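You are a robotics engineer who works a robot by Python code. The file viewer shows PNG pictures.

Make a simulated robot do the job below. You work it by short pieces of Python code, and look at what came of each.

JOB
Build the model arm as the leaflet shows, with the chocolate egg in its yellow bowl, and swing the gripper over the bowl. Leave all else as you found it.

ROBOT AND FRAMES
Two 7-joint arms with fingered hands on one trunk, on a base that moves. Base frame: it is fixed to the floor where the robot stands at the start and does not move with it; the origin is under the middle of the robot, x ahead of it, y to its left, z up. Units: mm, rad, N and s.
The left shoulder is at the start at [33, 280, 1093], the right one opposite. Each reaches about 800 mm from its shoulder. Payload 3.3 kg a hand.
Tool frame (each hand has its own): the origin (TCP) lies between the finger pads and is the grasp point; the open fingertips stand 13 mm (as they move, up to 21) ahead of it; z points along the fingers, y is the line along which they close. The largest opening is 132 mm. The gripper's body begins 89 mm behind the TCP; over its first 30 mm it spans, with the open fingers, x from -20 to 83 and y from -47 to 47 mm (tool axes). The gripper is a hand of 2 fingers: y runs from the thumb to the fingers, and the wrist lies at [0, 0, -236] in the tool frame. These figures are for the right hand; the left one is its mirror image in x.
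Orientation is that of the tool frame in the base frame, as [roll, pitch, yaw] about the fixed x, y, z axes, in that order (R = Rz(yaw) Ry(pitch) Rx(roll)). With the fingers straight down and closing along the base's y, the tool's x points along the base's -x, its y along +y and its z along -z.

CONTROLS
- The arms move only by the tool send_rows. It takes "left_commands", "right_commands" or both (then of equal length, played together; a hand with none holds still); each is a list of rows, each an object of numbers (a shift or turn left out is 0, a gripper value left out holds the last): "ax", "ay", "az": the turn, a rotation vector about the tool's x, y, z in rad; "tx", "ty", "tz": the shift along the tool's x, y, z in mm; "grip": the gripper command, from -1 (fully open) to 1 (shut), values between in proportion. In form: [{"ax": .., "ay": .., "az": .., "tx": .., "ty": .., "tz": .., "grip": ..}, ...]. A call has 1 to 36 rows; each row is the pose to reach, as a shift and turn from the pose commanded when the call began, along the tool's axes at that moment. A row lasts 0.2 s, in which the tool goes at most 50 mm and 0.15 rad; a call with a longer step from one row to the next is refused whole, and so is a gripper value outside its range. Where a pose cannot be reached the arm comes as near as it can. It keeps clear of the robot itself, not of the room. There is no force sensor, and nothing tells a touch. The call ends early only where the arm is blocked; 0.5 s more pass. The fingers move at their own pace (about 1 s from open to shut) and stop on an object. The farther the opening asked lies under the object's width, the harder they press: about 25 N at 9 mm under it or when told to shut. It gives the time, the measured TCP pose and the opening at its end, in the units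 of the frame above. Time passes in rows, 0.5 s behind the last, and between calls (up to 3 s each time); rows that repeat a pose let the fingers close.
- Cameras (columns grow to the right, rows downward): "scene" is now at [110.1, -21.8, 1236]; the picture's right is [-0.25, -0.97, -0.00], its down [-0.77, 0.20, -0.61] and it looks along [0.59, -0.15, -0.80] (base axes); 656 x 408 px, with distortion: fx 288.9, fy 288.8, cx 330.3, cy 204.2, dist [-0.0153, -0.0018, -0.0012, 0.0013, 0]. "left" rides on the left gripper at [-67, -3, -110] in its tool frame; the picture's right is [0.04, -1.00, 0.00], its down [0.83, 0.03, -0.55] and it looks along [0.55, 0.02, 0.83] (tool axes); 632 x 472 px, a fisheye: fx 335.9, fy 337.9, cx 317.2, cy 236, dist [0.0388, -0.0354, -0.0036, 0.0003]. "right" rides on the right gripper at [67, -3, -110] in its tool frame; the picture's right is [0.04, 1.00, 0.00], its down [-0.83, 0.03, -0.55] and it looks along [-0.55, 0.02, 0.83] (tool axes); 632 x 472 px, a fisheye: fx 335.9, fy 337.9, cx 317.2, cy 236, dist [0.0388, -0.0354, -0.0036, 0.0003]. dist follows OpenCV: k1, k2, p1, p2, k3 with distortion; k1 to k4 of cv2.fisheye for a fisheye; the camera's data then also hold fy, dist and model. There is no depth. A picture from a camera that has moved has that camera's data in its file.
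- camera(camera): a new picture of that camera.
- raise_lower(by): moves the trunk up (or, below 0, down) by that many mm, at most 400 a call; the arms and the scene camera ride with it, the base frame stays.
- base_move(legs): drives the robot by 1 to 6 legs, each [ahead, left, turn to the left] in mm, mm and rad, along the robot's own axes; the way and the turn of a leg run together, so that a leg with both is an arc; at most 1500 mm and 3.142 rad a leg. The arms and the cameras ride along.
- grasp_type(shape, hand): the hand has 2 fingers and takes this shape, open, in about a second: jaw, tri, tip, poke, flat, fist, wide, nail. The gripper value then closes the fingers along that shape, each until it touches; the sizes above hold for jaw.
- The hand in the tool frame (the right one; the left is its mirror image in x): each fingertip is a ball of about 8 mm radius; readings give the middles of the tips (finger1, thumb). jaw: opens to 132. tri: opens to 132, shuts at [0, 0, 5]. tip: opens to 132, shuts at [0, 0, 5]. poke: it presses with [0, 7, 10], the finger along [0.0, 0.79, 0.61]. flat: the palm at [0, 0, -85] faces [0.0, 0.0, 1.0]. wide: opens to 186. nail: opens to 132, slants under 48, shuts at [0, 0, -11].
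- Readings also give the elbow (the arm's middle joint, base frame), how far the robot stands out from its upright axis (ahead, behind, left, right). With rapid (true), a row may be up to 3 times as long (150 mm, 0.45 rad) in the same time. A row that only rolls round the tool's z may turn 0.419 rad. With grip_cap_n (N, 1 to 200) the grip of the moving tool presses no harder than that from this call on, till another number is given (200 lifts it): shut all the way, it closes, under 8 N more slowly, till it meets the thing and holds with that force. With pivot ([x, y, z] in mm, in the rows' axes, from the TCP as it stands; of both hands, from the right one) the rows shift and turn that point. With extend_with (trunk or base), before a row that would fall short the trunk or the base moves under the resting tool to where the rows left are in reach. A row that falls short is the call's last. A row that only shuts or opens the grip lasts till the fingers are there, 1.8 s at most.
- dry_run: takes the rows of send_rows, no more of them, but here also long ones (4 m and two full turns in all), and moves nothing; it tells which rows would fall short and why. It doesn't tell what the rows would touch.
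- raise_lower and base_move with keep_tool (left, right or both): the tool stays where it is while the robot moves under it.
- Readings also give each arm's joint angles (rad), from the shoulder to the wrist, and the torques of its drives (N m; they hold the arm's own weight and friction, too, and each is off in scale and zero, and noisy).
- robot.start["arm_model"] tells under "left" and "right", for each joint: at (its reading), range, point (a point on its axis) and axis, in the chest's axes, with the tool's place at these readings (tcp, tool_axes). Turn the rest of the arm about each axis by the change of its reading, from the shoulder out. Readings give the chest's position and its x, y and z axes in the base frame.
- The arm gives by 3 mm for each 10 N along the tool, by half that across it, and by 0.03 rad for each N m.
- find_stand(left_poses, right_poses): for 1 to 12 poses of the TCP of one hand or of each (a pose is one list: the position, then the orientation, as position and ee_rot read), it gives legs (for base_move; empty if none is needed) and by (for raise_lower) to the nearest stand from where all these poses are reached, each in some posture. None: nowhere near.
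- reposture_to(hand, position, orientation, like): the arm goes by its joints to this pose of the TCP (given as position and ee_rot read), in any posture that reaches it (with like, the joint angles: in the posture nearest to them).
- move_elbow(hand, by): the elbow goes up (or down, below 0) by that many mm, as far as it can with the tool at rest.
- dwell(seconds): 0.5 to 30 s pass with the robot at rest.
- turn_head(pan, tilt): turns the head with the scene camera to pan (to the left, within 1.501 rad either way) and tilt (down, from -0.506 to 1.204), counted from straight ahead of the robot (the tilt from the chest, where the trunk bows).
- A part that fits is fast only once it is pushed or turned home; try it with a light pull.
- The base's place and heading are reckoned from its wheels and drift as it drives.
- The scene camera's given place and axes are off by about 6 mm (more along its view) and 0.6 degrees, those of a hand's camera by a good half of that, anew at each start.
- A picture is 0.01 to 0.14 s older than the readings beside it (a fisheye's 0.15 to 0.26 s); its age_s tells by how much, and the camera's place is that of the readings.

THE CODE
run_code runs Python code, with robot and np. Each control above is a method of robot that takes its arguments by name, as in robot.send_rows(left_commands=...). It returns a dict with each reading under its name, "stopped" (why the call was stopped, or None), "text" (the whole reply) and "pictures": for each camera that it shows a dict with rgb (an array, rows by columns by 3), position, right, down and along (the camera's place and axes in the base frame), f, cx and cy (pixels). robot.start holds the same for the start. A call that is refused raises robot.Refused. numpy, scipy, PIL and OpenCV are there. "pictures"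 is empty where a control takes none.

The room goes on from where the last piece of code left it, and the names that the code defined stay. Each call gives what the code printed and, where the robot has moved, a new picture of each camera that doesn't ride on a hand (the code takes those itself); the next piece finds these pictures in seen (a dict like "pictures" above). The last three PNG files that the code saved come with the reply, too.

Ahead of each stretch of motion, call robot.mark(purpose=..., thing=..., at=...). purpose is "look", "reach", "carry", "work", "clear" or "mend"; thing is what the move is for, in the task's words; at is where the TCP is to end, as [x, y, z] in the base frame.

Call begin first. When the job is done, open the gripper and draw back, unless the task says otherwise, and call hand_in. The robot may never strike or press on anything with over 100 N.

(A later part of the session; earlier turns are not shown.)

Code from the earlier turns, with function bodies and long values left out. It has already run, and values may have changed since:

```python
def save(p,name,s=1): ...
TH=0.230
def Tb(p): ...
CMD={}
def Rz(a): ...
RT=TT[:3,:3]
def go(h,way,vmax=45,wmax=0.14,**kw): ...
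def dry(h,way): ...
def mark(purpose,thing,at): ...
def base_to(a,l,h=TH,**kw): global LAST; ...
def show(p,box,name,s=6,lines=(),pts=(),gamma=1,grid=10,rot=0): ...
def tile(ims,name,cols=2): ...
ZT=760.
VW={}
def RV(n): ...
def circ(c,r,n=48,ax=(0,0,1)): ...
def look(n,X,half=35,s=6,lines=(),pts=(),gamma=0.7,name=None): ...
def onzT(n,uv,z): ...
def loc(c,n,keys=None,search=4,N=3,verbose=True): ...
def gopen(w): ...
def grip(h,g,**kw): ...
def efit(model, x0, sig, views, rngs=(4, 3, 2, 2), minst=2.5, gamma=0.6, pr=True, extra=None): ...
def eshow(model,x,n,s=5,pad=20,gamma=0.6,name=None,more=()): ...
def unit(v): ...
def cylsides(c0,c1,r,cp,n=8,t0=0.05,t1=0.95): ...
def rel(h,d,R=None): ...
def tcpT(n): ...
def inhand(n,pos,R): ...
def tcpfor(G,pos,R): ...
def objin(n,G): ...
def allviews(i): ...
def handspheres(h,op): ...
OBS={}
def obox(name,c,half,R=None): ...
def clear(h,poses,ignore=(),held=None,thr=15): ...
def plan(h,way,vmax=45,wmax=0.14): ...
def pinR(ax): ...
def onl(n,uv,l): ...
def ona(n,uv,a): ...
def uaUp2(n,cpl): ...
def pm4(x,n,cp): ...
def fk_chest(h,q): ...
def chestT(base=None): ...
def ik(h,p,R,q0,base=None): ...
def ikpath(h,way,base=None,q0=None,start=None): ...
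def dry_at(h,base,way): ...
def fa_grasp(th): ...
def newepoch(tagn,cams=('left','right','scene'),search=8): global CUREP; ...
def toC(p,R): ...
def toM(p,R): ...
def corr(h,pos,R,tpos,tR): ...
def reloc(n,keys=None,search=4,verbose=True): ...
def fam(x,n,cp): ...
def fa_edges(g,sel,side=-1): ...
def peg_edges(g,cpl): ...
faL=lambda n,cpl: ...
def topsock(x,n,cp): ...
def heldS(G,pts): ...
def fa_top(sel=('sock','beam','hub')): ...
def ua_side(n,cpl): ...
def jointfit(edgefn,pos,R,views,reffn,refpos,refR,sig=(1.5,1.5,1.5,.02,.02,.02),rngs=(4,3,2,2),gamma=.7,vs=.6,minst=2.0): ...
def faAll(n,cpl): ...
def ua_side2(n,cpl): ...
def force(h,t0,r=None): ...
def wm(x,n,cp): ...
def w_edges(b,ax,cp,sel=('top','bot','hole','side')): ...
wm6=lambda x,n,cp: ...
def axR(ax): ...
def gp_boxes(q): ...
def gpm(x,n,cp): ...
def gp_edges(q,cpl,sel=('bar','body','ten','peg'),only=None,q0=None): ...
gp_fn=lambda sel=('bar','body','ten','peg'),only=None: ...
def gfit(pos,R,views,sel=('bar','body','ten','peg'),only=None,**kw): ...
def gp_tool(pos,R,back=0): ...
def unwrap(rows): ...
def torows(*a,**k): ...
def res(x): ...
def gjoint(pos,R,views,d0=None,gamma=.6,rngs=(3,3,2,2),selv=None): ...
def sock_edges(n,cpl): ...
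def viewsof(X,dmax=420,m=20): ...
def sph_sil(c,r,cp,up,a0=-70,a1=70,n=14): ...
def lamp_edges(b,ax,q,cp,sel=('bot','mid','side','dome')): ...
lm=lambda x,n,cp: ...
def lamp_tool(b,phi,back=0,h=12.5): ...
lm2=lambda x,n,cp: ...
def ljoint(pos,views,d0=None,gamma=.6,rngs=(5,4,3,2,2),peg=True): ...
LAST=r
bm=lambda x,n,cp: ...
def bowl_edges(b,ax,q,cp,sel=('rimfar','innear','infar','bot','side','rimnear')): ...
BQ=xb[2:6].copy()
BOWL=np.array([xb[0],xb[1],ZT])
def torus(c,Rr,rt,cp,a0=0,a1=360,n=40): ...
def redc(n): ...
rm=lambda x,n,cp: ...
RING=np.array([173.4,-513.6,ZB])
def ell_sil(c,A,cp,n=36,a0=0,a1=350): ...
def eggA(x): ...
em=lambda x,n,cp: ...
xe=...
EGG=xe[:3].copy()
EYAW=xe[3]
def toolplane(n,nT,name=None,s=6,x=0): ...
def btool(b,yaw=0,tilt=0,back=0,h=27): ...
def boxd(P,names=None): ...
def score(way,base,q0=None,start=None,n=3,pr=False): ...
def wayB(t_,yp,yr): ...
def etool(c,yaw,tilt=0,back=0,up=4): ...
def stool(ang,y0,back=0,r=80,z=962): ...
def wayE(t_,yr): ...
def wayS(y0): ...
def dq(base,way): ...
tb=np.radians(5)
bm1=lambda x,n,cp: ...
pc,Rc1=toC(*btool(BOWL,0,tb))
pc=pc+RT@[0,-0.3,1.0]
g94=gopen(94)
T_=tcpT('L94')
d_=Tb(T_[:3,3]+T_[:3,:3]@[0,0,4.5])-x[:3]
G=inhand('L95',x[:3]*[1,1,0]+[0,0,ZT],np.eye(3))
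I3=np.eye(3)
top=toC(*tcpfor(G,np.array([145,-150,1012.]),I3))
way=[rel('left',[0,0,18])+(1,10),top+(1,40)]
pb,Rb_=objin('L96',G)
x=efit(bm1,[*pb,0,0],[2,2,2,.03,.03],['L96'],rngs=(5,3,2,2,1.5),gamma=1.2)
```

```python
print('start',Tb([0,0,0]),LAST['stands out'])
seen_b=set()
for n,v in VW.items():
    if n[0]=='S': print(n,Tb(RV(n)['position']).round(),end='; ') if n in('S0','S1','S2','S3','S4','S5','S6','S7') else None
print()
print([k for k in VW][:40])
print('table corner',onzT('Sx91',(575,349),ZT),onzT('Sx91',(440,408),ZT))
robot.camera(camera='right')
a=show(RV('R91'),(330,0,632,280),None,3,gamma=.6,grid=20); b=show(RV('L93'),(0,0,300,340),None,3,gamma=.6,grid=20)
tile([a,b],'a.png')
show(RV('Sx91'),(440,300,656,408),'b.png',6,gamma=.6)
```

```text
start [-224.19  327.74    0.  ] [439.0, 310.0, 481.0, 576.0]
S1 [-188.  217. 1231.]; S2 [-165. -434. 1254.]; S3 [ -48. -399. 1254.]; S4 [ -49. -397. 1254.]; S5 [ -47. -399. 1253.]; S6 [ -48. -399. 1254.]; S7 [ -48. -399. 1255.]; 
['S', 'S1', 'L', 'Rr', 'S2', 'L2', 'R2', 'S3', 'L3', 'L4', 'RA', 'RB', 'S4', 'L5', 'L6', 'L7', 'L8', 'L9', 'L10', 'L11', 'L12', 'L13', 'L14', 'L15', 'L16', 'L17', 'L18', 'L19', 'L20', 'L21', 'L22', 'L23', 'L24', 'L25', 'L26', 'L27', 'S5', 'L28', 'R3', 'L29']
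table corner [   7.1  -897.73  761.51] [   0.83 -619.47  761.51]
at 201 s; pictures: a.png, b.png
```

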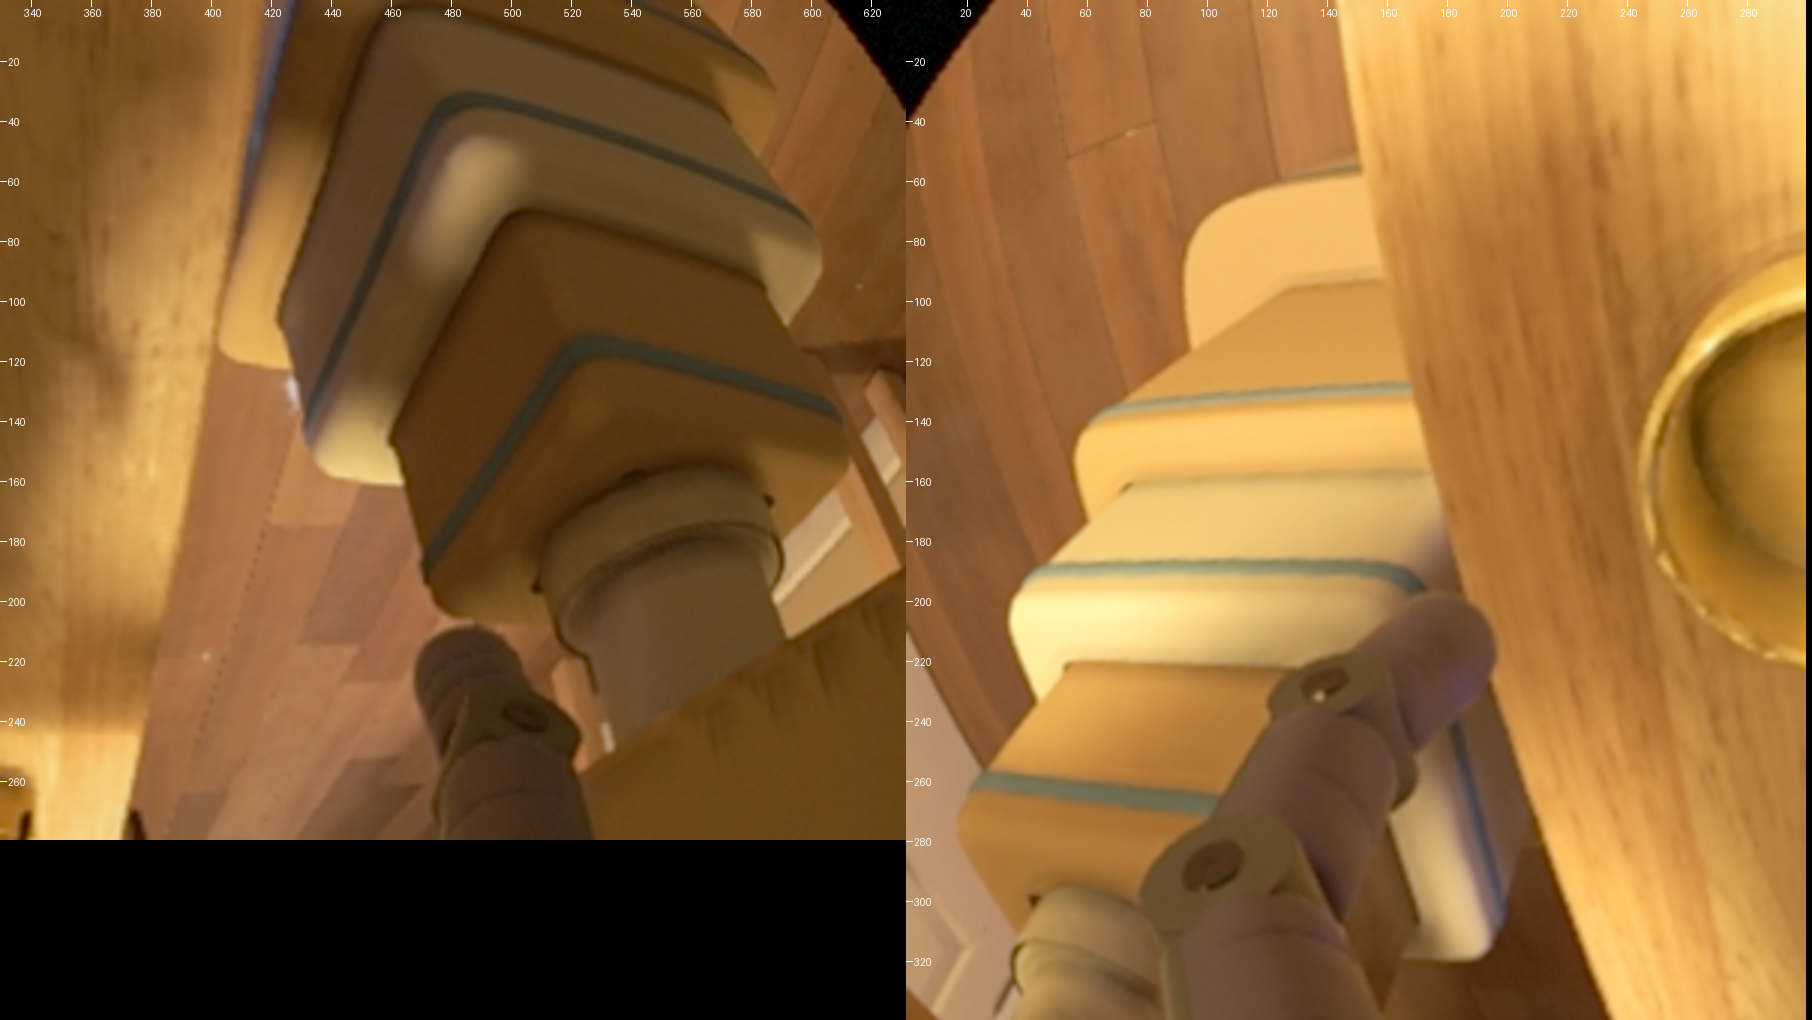

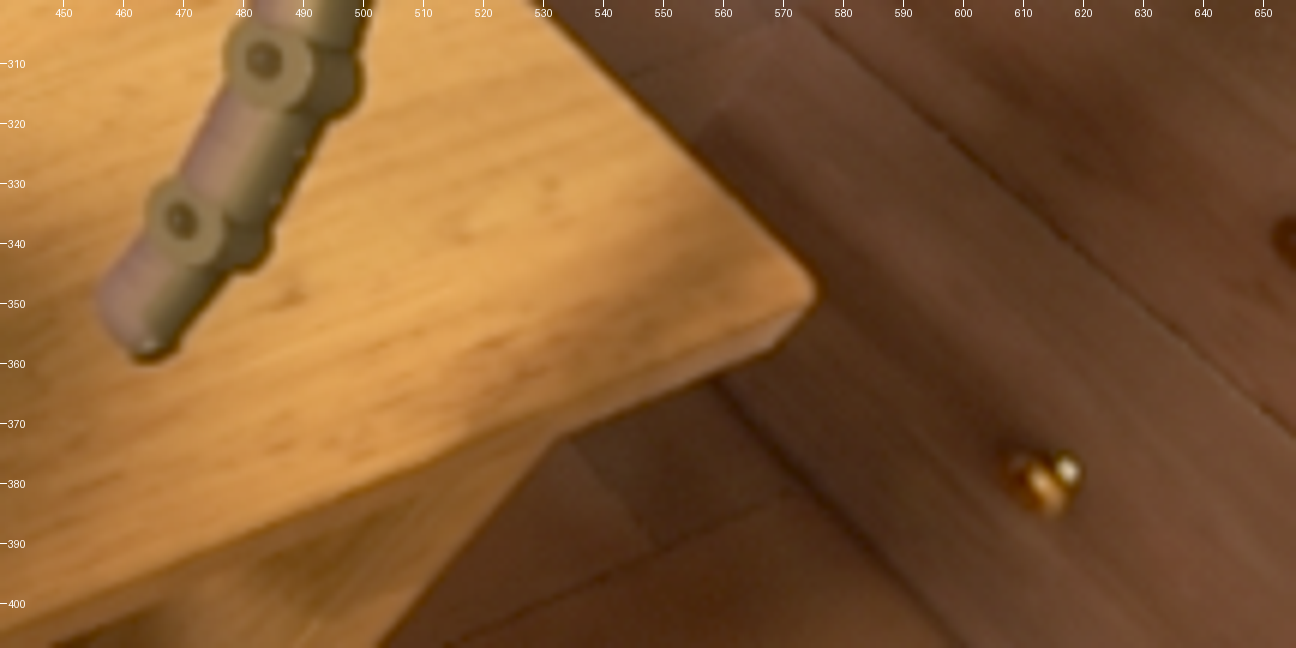

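```python
b=LAST['robot x, y, heading'];bc=Tb([b[0],b[1],0]);print(bc)
for z in(150,220,300):
    f=lambda P:((P-bc)@Rz(b[2]-TH))[:2].round()
    print(z,'left edge',f(onzT('L93',(150,57),z)),'rear',f(onzT('L93',(92,100),z)),'front',f(onzT('R91',(403,110),z)),f(onzT('R91',(412,50),z)),'left',f(onzT('R91',(420,121),z)))
for a in(15,25,35): print(a,ona('Sx91',(533,372),a),ona('Sx91',(503,406),a),ona('Sx91',(487,408),a))
show(RV('L79'),(130,0,420,130),'a.png',5,gamma=.6)
for l in(-25,-35): print(onl('L79',(165,50),l),onl('L79',(192,5),l),onl('L79',(245,50),l))
```

```text
[-249.4  -372.97    0.  ]
150 left edge [-86. 247.] rear [-287.  149.] front [ 46. 426.] [ 74. 187.] left [-27. 468.]
220 left edge [-51. 256.] rear [-235.  167.] front [ 71. 364.] [ 97. 145.] left [  5. 403.]
300 left edge [-12. 267.] rear [-176.  187.] front [100. 293.] [123.  97.] left [ 40. 328.]
15 [  15.   -846.73  694.5 ] [  15.   -845.23  538.11] [  15.   -787.82  577.08]
25 [  25.   -879.77  651.46] [  25.   -878.16  483.13] [  25.   -816.37  525.07]
35 [  35.   -912.81  608.41] [  35.   -911.09  428.15] [  35.   -844.91  473.06]
[ 21.78 -25.   683.96] [ 27.67 -25.   622.96] [ 81.21 -25.   698.92]
[ 13.76 -35.   669.14] [ 20.1  -35.   603.45] [ 77.77 -35.   685.25]
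at 201 s; pictures: a.png
```

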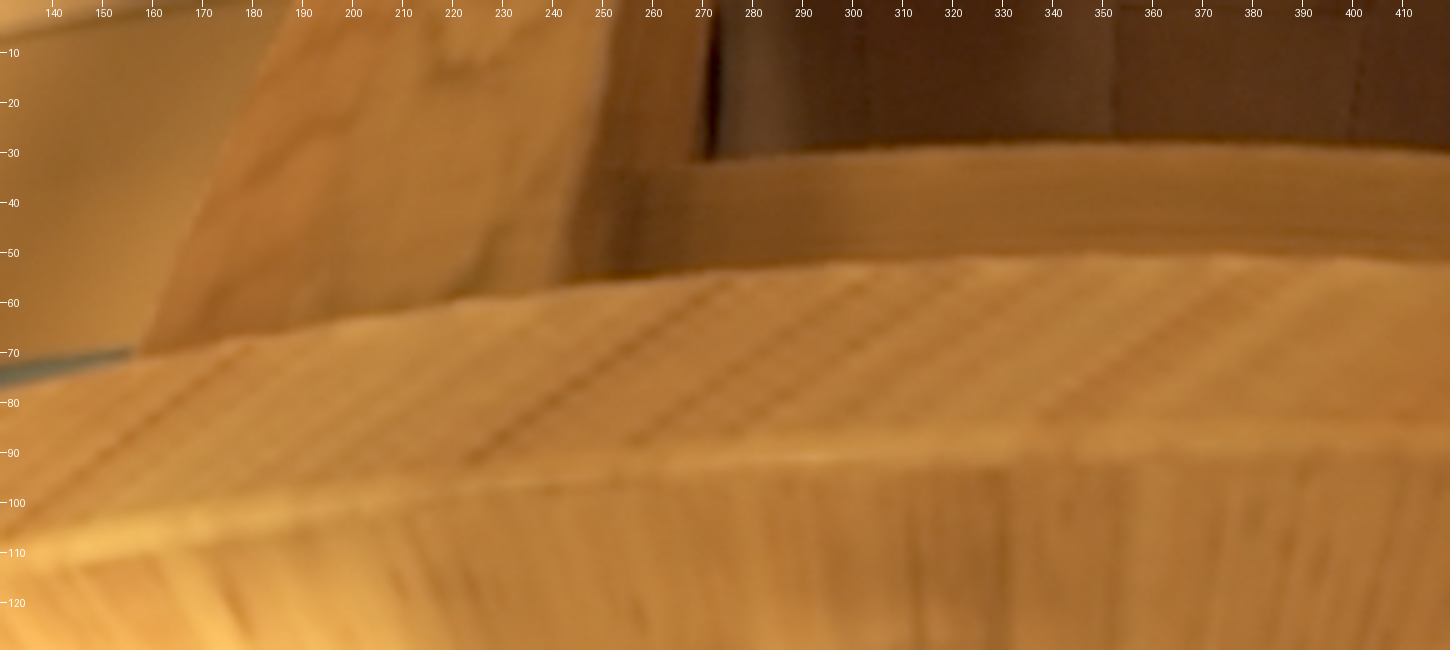

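```python
for a_,l in((-295,-520),(-295,-535)):
    NB=(a_,l,np.radians(-6))
    print(dq(NB,wayB(tb,0,0)[3:]+[btool(RING+[0,0,230],0,tb)]+wayE(0,np.radians(10))+[etool(RING+[0,0,250],np.radians(10),0)]+wayS(np.radians(-90))))
    print(score(wayB(tb,0,0)[3:],NB+(0,)),score(wayE(0,np.radians(10)),NB+(0,)),score(wayS(np.radians(-90)),NB+(0,)))
```

```text
left hand would fall short: row 6, 14, 15, 20 (row 6: the arm would meet the robot's body; short by 20.0 mm and 0.0 rad; another posture of the arm re
(np.float64(0.0), np.float64(0.14), (5, [134.0, -290.0, 1046.0]), (97, 'lamp')) (np.float64(0.0), np.float64(0.02), (3, [215.0, -198.0, 936.0]), (111, 'lamp')) (np.float64(4.8), np.float64(0.01), (3, [173.0, -469.0, 1056.0]), (183, 'lamp'))
left hand would fall short: row 14 (row 14: the arm would meet the robot's body; short by 87.0 mm and 0.0 rad; the last pose is in reach with the trun
(np.float64(0.0), np.float64(0.13), (5, [134.0, -290.0, 1046.0]), (99, 'lamp')) (np.float64(0.0), np.float64(0.01), (3, [215.0, -198.0, 936.0]), (113, 'lamp')) (np.float64(2.6), np.float64(0.01), (3, [173.0, -469.0, 1056.0]), (183, 'lamp'))
at 201 s; pictures: scene
```

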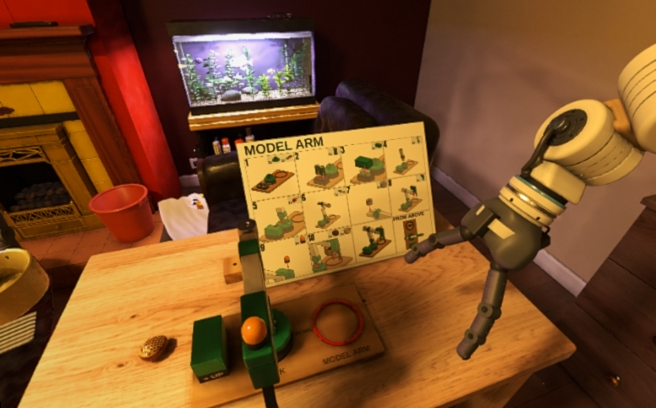

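```python
t12=np.radians(12);yp=EYAW+np.pi/2
def wayE2(yr): return [etool(np.array([180,-330,1030.]),yp/2,t12),etool(EGG+[0,0,90],yp,0),etool(EGG,yp,0),etool(EGG+[0,0,100],yp,0),etool(np.array([175,-320,1025.]),(yp+yr)/2,t12),etool(np.array([170,-470,1025.]),yr,t12),etool(RING+[0,0,130],yr,np.radians(4)),etool(RING+[0,0,33],yr,0),etool(RING+[0,0,130],yr,np.radians(4)),etool(np.array([160,-490,1025.]),yr,t12)]
for a_,l,hd in((-280,-535,-6),(-280,-550,-6),(-280,-530,-10)):
    NB=(a_,l,np.radians(hd))
    print(dq(NB,wayB(tb,0,0)[3:]+[btool(RING+[0,0,230],0,t12)]+wayE2(np.radians(10))+wayS(np.radians(-90))))
    print(score(wayB(tb,0,0)[3:],NB+(0,)),score(wayE2(np.radians(10)),NB+(0,)),score(wayS(np.radians(-90)),NB+(0,)))
```

```text
every row is in reach
(np.float64(0.0), np.float64(0.11), (5, [134.0, -290.0, 1046.0]), (103, 'fhub')) (np.float64(0.0), np.float64(0.17), (3, [215.0, -198.0, 886.0]), (115, 'lamp')) (np.float64(0.0), np.float64(0.09), (3, [173.0, -469.0, 1056.0]), (183, 'lamp'))
every row is in reach
(np.float64(0.0), np.float64(0.1), (5, [134.0, -290.0, 1046.0]), (103, 'fhub')) (np.float64(0.0), np.float64(0.15), (3, [215.0, -198.0, 886.0]), (117, 'lamp')) (np.float64(0.0), np.float64(0.11), (3, [173.0, -469.0, 1056.0]), (183, 'lamp'))
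every row is in reach
(np.float64(0.0), np.float64(0.07), (5, [134.0, -290.0, 1046.0]), (102, 'fhub')) (np.float64(0.0), np.float64(0.15), (3, [215.0, -198.0, 786.0]), (121, 'lamp')) (np.float64(0.0), np.float64(0.17), (3, [173.0, -469.0, 1056.0]), (183, 'lamp'))
at 201 s; pictures: scene
```

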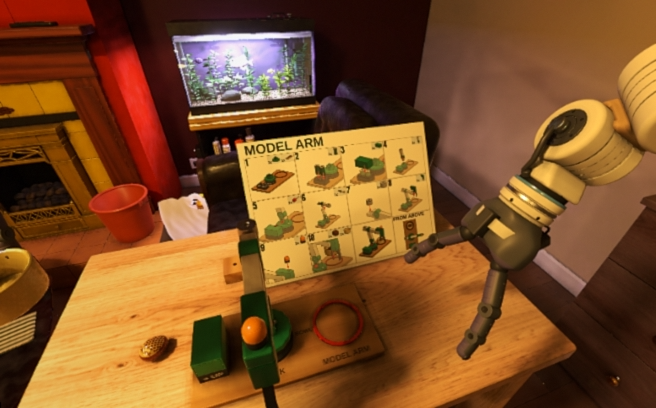

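```python
b=LAST['robot x, y, heading']
base_to(-280,-540,b[2])
newepoch('e5')
print(Tb(CMD['left'][0]),Tb(toM(*CMD['left'])[0]),LAST['left_opening'])
print([k for k in VW][-4:])
```

```text
base None [-277.23 -545.36    0.  ] 0.119
epoch 5 [0.5438, 2.8822, 0.0039] {'Le5': 248, 'Re5': 372, 'Se5': 460} [array([-0.28, -1.68,  0.93]), array([-0.85,  0.86, -0.98]), array([ 0.34,  0.08, -0.52])]
[ 111.48 -322.2  1046.1 ] [ 112.75 -319.08 1046.1 ] 69.6
['L96', 'Le5', 'Re5', 'Se5']
at 203 s; pictures: scene
```

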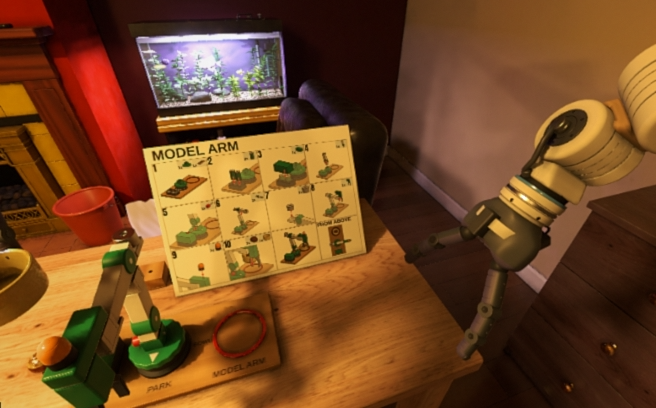

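```python
HB=heldS(G,[(28*np.cos(a),28*np.sin(a),z,12) for a in np.linspace(0,2*np.pi,12,endpoint=False) for z in(12,28)])
def bp(p,yaw): return toC(*tcpfor(G,np.array(p,float),Rz(np.radians(yaw))))
for yw in(0,25,40):
    way=[bp([150,-400,1014],yw*.4)+(1,35),bp([168,-495,1004],yw*.9)+(1,35),bp(RING+[0,-4,150],yw)+(1,40),bp(RING+[0,0,24],yw)+(1,30)]
    ps=plan('left',way+[bp(RING,yw)+(1,10)]); print(yw); clear('left',ps,held=(70,HB),thr=45); dry('left',way)
print(handspheres('left',70)[-8:])
```

```text
0
rows 17 {'table': (14.3, 16, 'held'), 'board': (-0.1, 16, 'held'), 'upper': (8.9, 16, 'camera'), 'hub': (26.9, 16, 'camera'), 'weight': (32.4, 12, 'camera'), 'topsock': (6.8, 13, 'camera'), 'fore': (9.0, 13, 'camera'), 'fhub': (8.5, 13, 'camera'), 'fsock': (36.3, 13, 'camera'), 'ftab': (31.1, 12, 'camera'), 'gbar': (22.3, 1, 'held'), 'lamp': (29.3, 1, 'finger')}
every row is in reach
left fingertips at the last pose, as now bent (base frame): [[536.0, -742.0, 825.0], [620.0, -723.0, 825.0]]
25
rows 17 {'table': (14.3, 16, 'held'), 'board': (-0.1, 16, 'held'), 'upper': (25.5, 16, 'camera'), 'hub': (32.1, 16, 'camera'), 'topsock': (25.6, 15, 'camera'), 'fore': (13.5, 13, 'camera'), 'fhub': (27.1, 3, 'held'), 'fsock': (22.5, 13, 'camera'), 'gbar': (22.3, 1, 'held'), 'lamp': (29.5, 1, 'finger')}
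every row is in reach
left fingertips at the last pose, as now bent (base frame): [[545.0, -759.0, 825.0], [613.0, -706.0, 825.0]]
40
rows 17 {'table': (14.3, 16, 'held'), 'board': (-0.1, 16, 'held'), 'turntable': (41.0, 16, 'finger'), 'fore': (23.6, 13, 'camera'), 'fhub': (26.7, 3, 'held'), 'fsock': (23.6, 13, 'camera'), 'gbar': (22.3, 1, 'held'), 'lamp': (29.8, 1, 'finger')}
every row is in reach
left fingertips at the last pose, as now bent (base frame): [[553.0, -767.0, 825.0], [605.0, -698.0, 825.0]]
[[   0.   25. -130.   23.    1.]
 [ -75.  -10. -120.   22.    2.]
 [ -45.  -10. -135.   16.    2.]
 [ -75.   10. -120.   22.    2.]
 [ -45.   10. -135.   16.    2.]
 [   0.    0. -165.   42.    3.]
 [   0.    0. -200.   42.    3.]
 [   0.    0. -236.   42.    3.]]
at 203 s; pictures: scene
```

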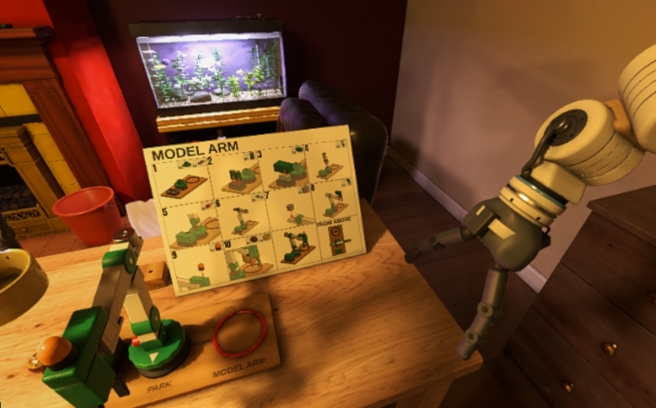

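```python
yw=45
way=[bp([152,-400,1016],15)+(1,32),bp([168,-500,1005],38)+(1,35),bp(RING+[0,-8,140],yw)+(1,40),bp(RING+[0,0,22],yw)+(1,28)]
ps=plan('left',way); clear('left',ps,held=(70,HB),thr=40)
r=go('left',way)
vs=allviews(97)
pb,Rb_=objin('L97',G); print(pb-RING,Rb_[:,2])
save(RV('L97'),'a.png',2)
tile([look('Sx97',RING+[0,0,25],half=60,s=7),look('R97',RING+[0,0,25],half=70,s=6)],'b.png')
```

```text
rows 14 {'table': (36.3, 13, 'held'), 'board': (21.9, 13, 'held'), 'fore': (28.3, 13, 'camera'), 'fhub': (28.5, 3, 'held'), 'fsock': (26.6, 13, 'camera'), 'gbar': (23.8, 1, 'held'), 'lamp': (30.9, 0, 'finger')}
stopped: None t 206.2
left pos(T) [ 169.05 -516.75  826.7 ] err(T) [-0.77  1.75 -2.33] roterr [0.003, 0.005, -0.003] open 69.6 q [2.012, 0.017, -2.054, 1.459, -1.07, 0.365, 0.782]
L97 matches 181 d [-1.38  3.02 -0.36] [0.003, 0.0005, 0.0004]
  tcp map [ 170.56 -516.69  828.19] minus cmd [-1.29 -1.54 -0.83] rot [0.0055, 0.0018, -0.0039]
[-1.34 -1.38 21.17] [ 0.   -0.01  1.  ]
at 206 s; pictures: scene, a.png, b.png
```

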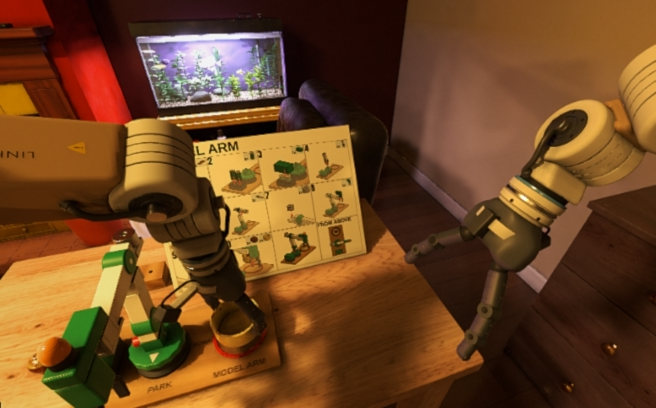

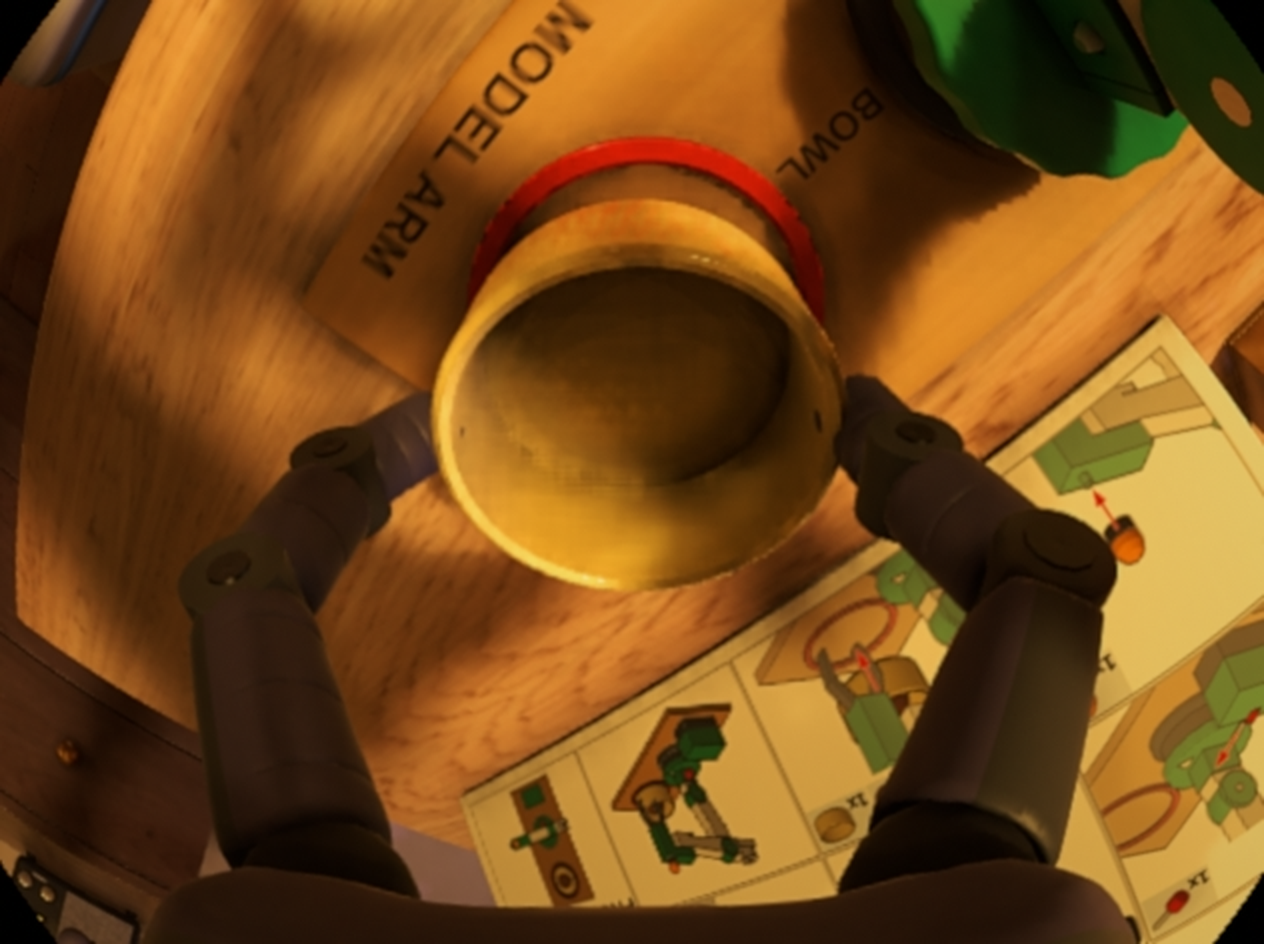

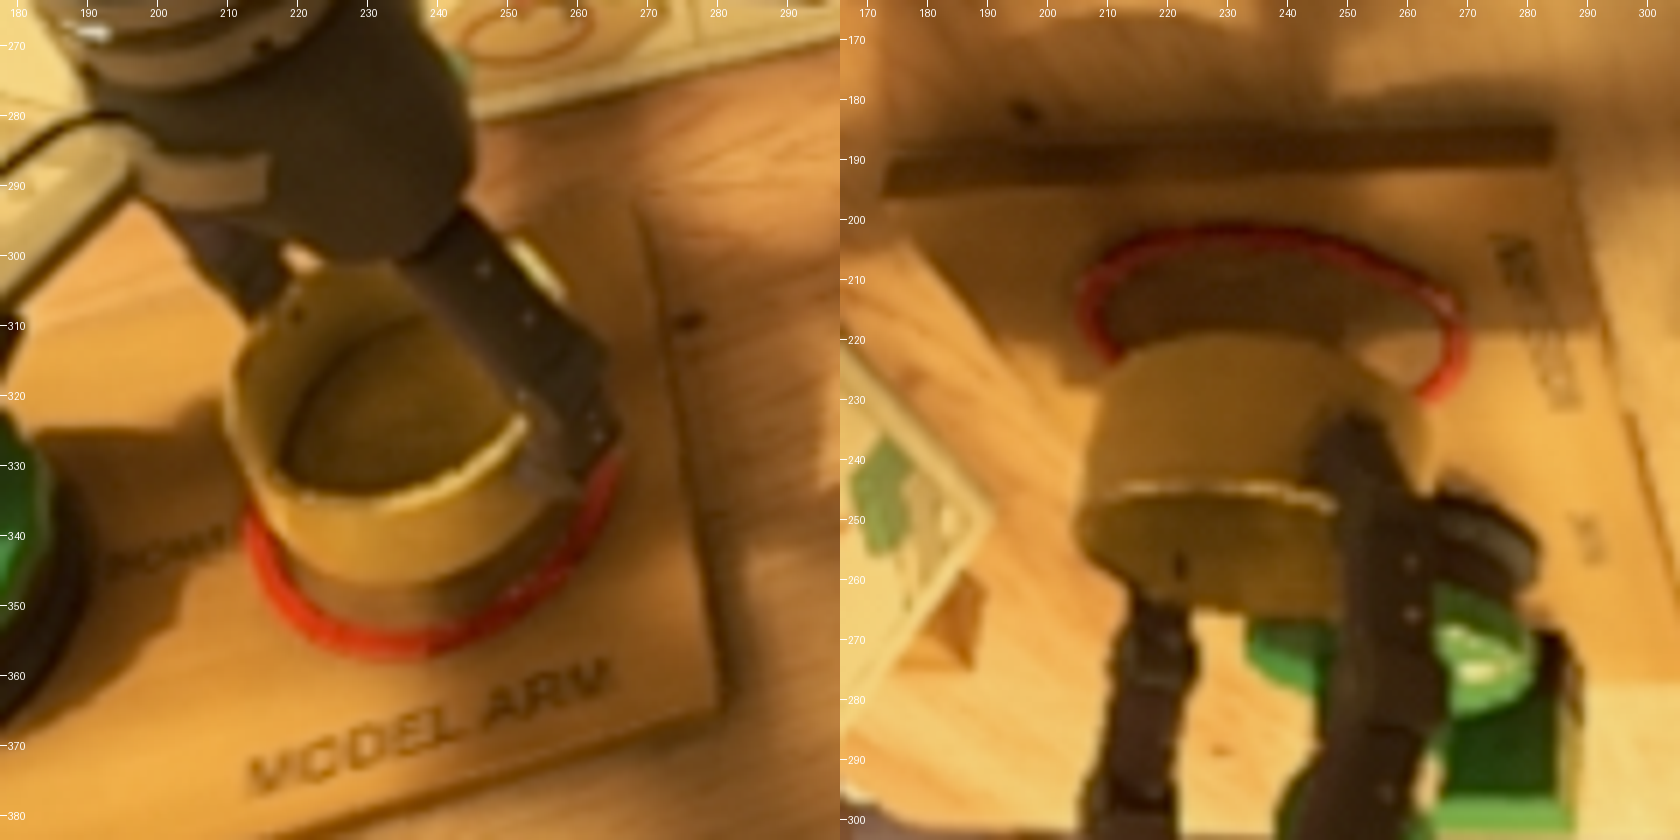

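```python
def bjoint(pos,views,rngs=(3,2,2,1.5),gamma=.8,half=75):
    def m(x,n,cp):
        i=views.index(n);d=x[5+3*i:8+3*i];ax=unit([x[3],x[4],1])
        sel={'L':('innear','infar','rimfar','bot'),'R':('bot',),'S':('bot',)}[n[0]]
        E=bowl_edges(x[:3],ax,BQ*[1,1,1,0]+[0,0,0,36.3],cp,sel)
        if n[0]!='L': E+=cylsides(x[:3],x[:3]+ax*36,38.2,cp,4,.3,.8)[:2]
        a=np.degrees(np.arctan2(*(CPV[n]-RING)[1::-1]))
        E+=torus(RING+[0,0,2.4],42.8,2.7,cp,a-half,a+half,18)
        return [e+d for e in E]
    global CPV; CPV={n:Tb(RV(n)['position']) for n in views}
    x=efit(m,[*pos,0,0]+[0]*(3*len(views)),[2,2,2,.02,.02]+[.8]*(3*len(views)),views,rngs=rngs,gamma=gamma,minst=2.0,pr=False)
    print('bowl-ring',(x[:3]-RING).round(2),x[3:5].round(3),x[5:].round(1)); return x,(m,x)
x,mx=bjoint(pb,vs)
tile([eshow(*mx,'L97',s=3,pad=10),eshow(*mx,'R97',s=7,pad=10),eshow(*mx,'Sx97',s=7,pad=10)],'a.png',cols=3)
```

```text
bowl-ring [-1.93 -1.38 22.01] [ 0.01 -0.01] [-0.1  0.8 -0.  -0.5 -0.2 -0.5 -0.7  0.2 -0.4]
at 206 s; pictures: a.png
```

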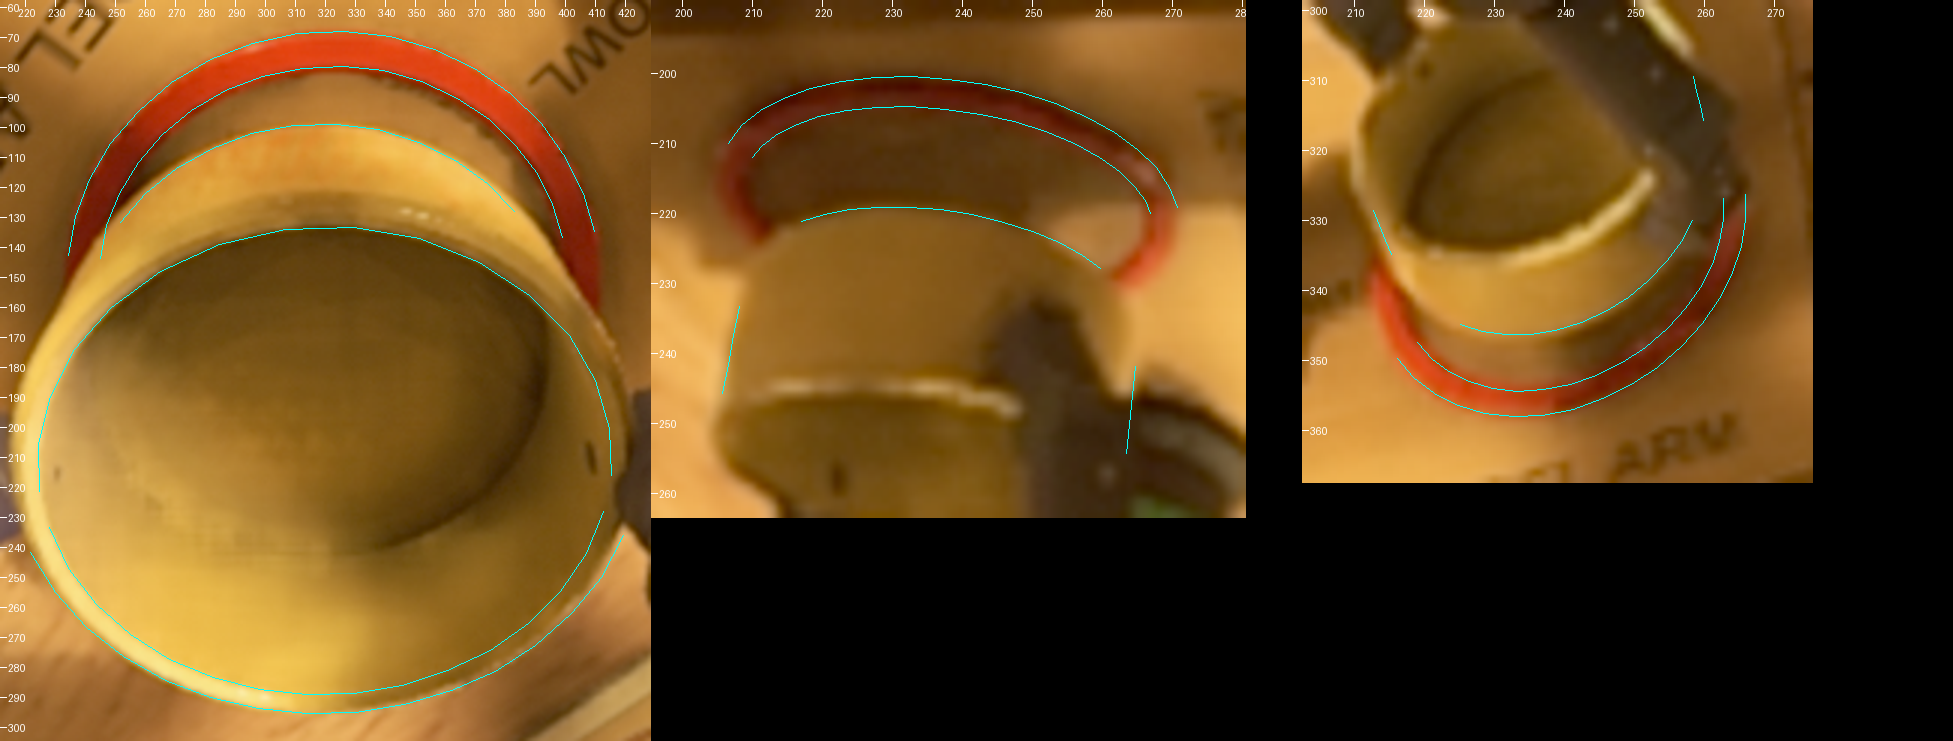

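```python
tq0=np.array(LAST['left_joint torques'])
r=go('left',[rel('left',[1.8,1.4,-12])+(1,7),rel('left',[1.8,1.4,-24])+(1,4)])
force('left',tq0)
vs=allviews(98)
pb,Rb_=objin('L98',G); print(pb-RING,Rb_[:,2])
tile([look('L98',RING+[0,0,15],half=125,s=3.4),look('Sx98',RING+[0,0,15],half=42,s=10),look('R98',RING+[0,0,15],half=42,s=10,lines=[circ(RING+[0,0,37.3],39)])],'a.png')
```

```text
stopped: None t 207.6
left pos(T) [ 172.53 -518.08  806.  ] err(T) [ 0.92 -0.98  0.97] roterr [0.003, -0.004, -0.001] open 69.3 q [1.963, 0.007, -2.075, 1.431, -1.047, 0.328, 0.768]
force applied (a,l,z) [-0.  -2.4 -9.4]
L98 matches 188 d [-0.34  0.3   0.  ] [0.0033, -0.0015, -0.0011]
  tcp map [ 173.81 -515.75  806.38] minus cmd [ 0.17 -2.01  1.35] rot [0.0032, -0.0005, -0.0026]
[ 1.98 -0.5  -0.65] [-0. -0.  1.]
at 208 s; pictures: scene, a.png
```

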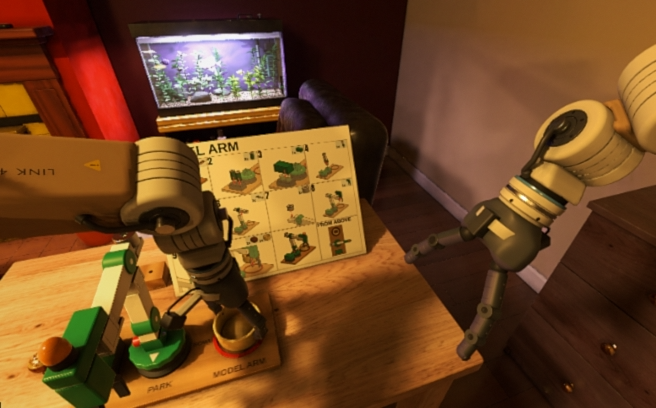

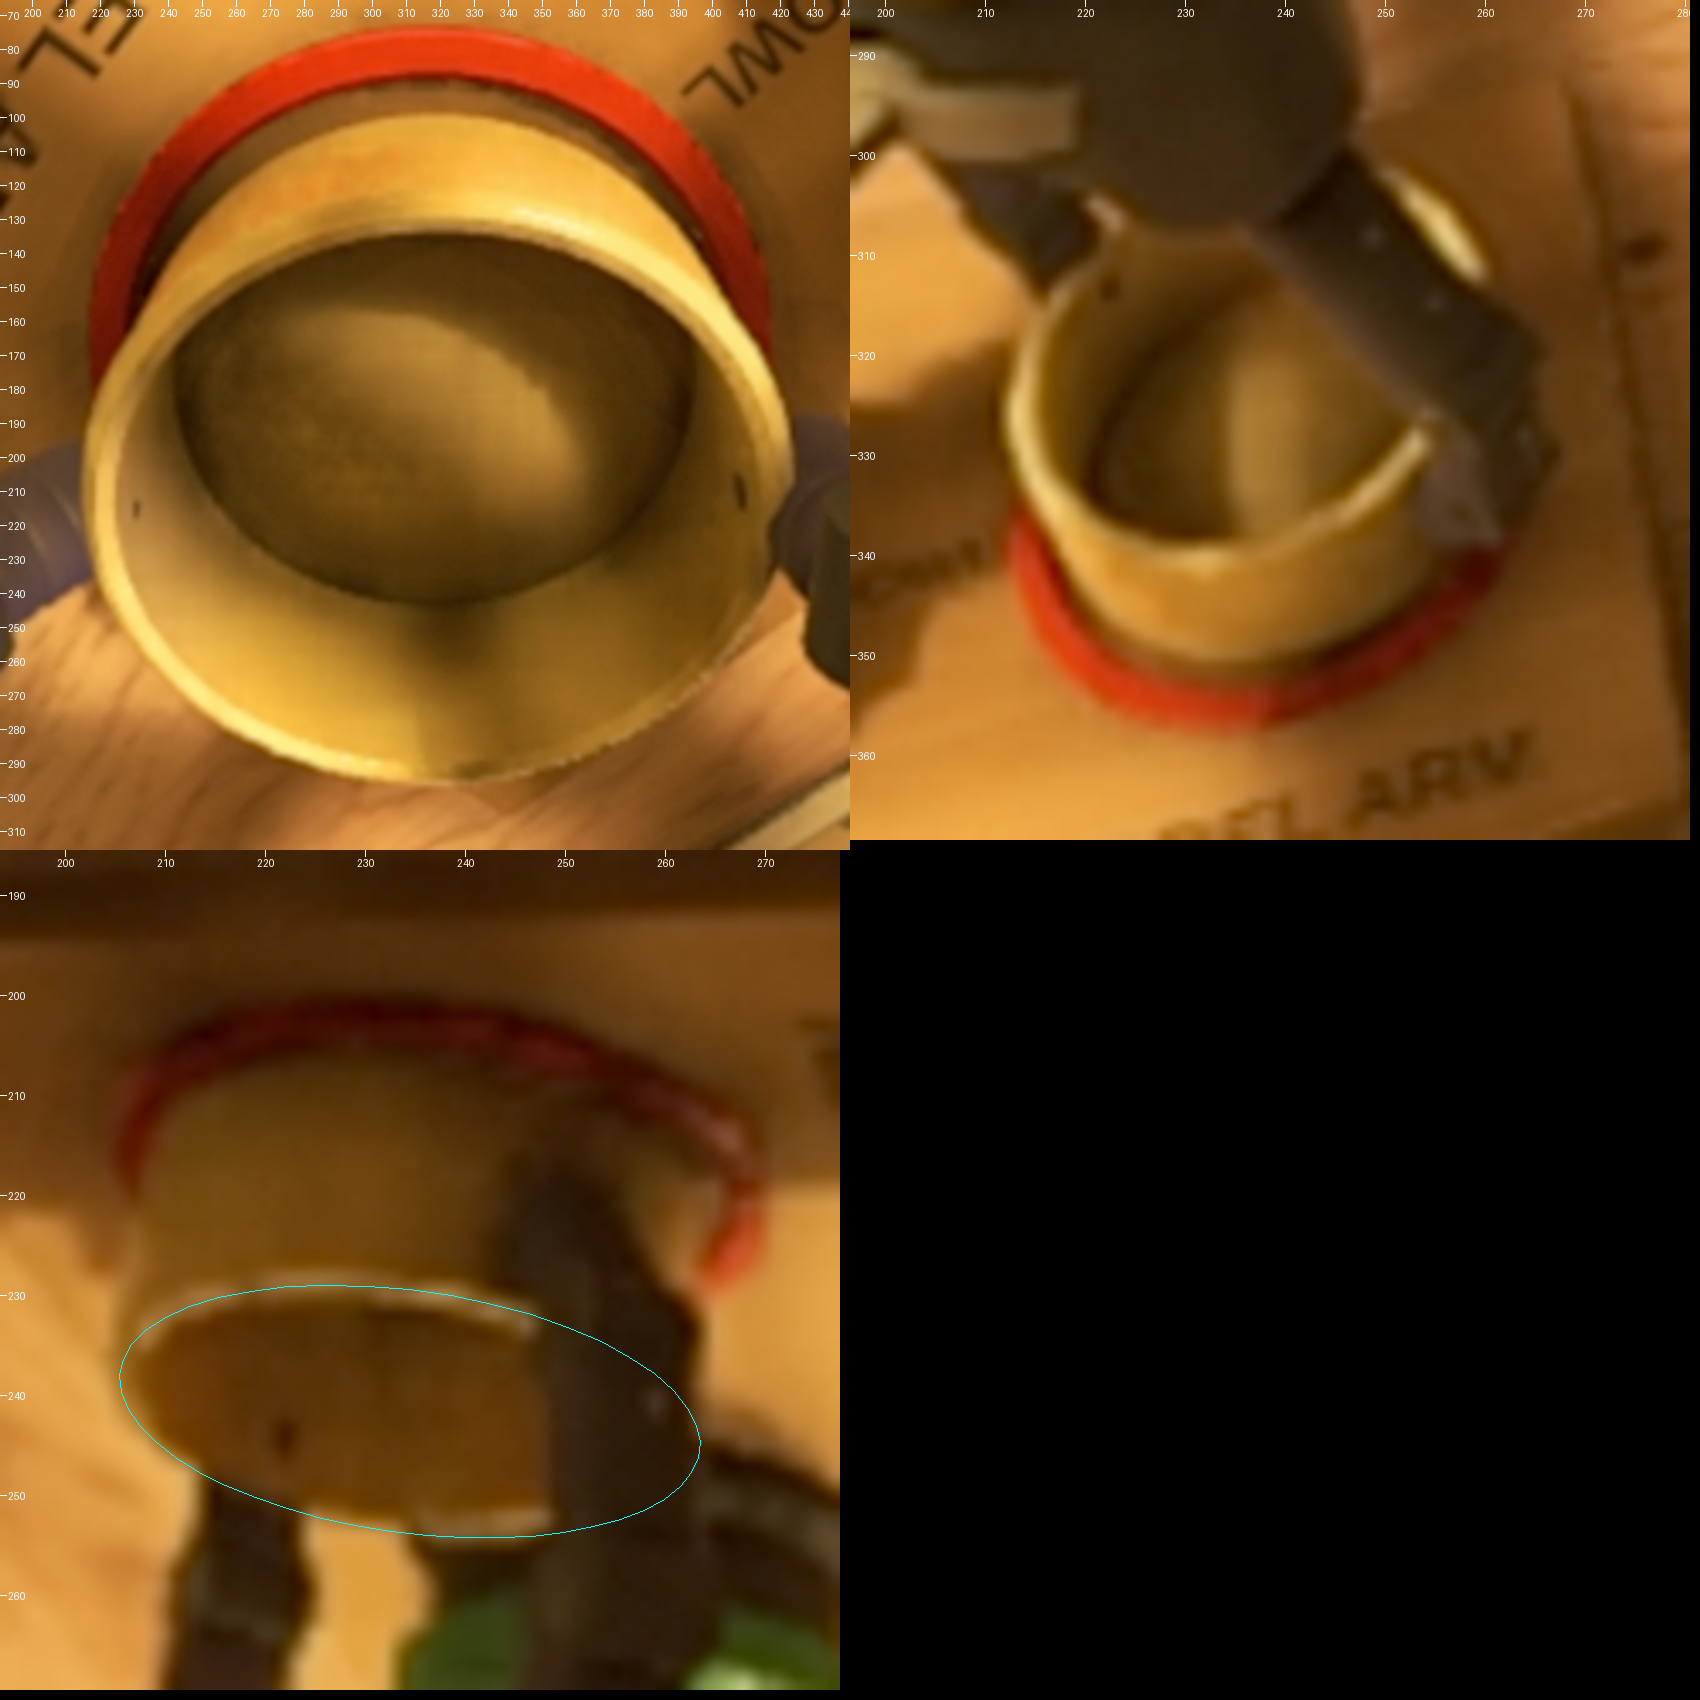

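```python
p0,R0=CMD['left']; p0=p0+RT@[-0.4,0.3,2.0]
g52=gopen(52)
mark('clear','yellow bowl',p0+RT@[0,0,60])
r=go('left',[(p0,R0,1,10),(p0,R0,g94,10)])
obox('bowl',RING+[1.5,0,19],[30,30,19])
pre=toC(*etool(EGG,yp,0,60))
way=[(p0+RT@[0,0,45],R0,g94,22),(p0+RT@[-2,-4,130],R0,gopen(75),45),toC(*etool(np.array([168,-492,1012.]),yp,t12))+(g52,45),toC(*etool(np.array([180,-330,1018.]),yp,t12))+(g52,45),toC(*etool(np.array([207,-222,945.]),yp,np.radians(5)))+(g52,45),pre+(g52,35)]
clear('left',plan('left',way),thr=35); d=dry('left',way)
```

```text
stopped: None t 209.0
left pos(T) [ 171.95 -516.61  805.3 ] err(T) [ 0.74  0.19 -1.73] roterr [0.003, -0.001, -0.002] open 94.3 q [1.963, 0.01, -2.075, 1.435, -1.047, 0.328, 0.768]
rows 18 {'board': (33.1, 0, 'finger'), 'fore': (26.2, 1, 'camera'), 'fhub': (24.0, 8, 'finger'), 'fsock': (25.2, 2, 'camera'), 'gbar': (26.8, 2, 'camera'), 'bowl': (0.4, 0, 'finger')}
every row is in reach
left fingertips at the last pose, as now bent (base frame): [[517.0, -460.0, 840.0], [581.0, -370.0, 840.0]]
at 209 s; pictures: scene
```

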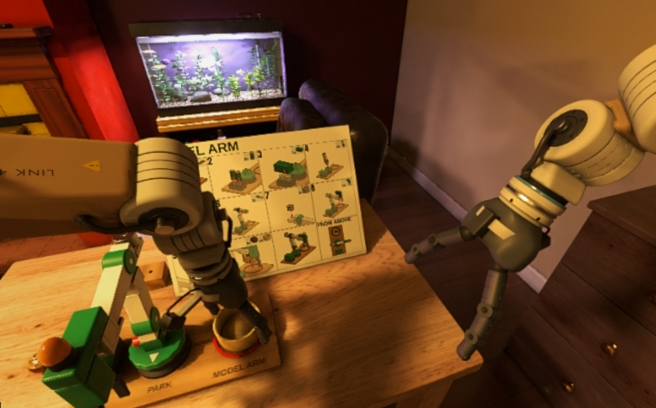

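```python
loc('left','L99'); VW['L99']['skip']=True
x=efit(bm1,[*(RING+[1.5,0,0]),0,0],[2,2,.5,.01,.01],['L99'],rngs=(4,3,2,1.5),gamma=1); BOWLF=x[:3].copy(); print(BOWLF-RING)
mark('reach','chocolate egg',toC(*etool(EGG,yp,0))[0])
r=go('left',way)
loc('left','L100'); VW['L100']['skip']=True
em1=lambda x,n,cp:[ell_sil(x[:3],eggA([x[3],xe[4],*xe[5:8]]),cp)]
x=efit(em1,[*EGG,EYAW],[2,2,.5,.05],['L100'],rngs=(6,4,3,2),gamma=.8); print(x[:3]-EGG,x[3]-EYAW)
save(RV('L100'),'b.png',1.5);eshow(em1,x,'L100',s=6,name='a.png')
```

```text
L99 matches 186 d [-0.94  0.17  1.02] [0.0022, 0.0007, 0.0008]
  tcp map [ 173.02 -515.38  805.01] minus cmd [-0.22 -1.93 -2.02] rot [0.0039, 0.0005, -0.0038]
fit [175.352, -514.068, 775.632, -0.003, 0.0] +- [0.233, 0.239, 0.231, 0.005, 0.005] rms 0.44 used 51/60
[ 1.95 -0.47 -0.19]
stopped: None t 213.6
left pos(T) [ 216.07 -200.54  846.4 ] err(T) [1.77 1.37 0.36] roterr [0.0, -0.0, 0.002] open 51.6 q [2.171, 0.663, -2.363, 1.442, -1.182, 0.464, -0.031]
L100 matches 477 d [-0.73  1.16  1.75] [0.0012, -0.0005, 0.003]
  tcp map [ 215.67 -198.95  844.82] minus cmd [ 0.56 -0.56 -1.22] rot [0.002, -0.0012, -0.001]
fit [215.435, -198.321, 777.569, -0.846] +- [0.184, 0.186, 0.443, 0.024] rms 0.73 used 34/36
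[ 0.55  0.27 -0.17] -0.006410038279087593
at 214 s; pictures: scene, b.png, a.png
```

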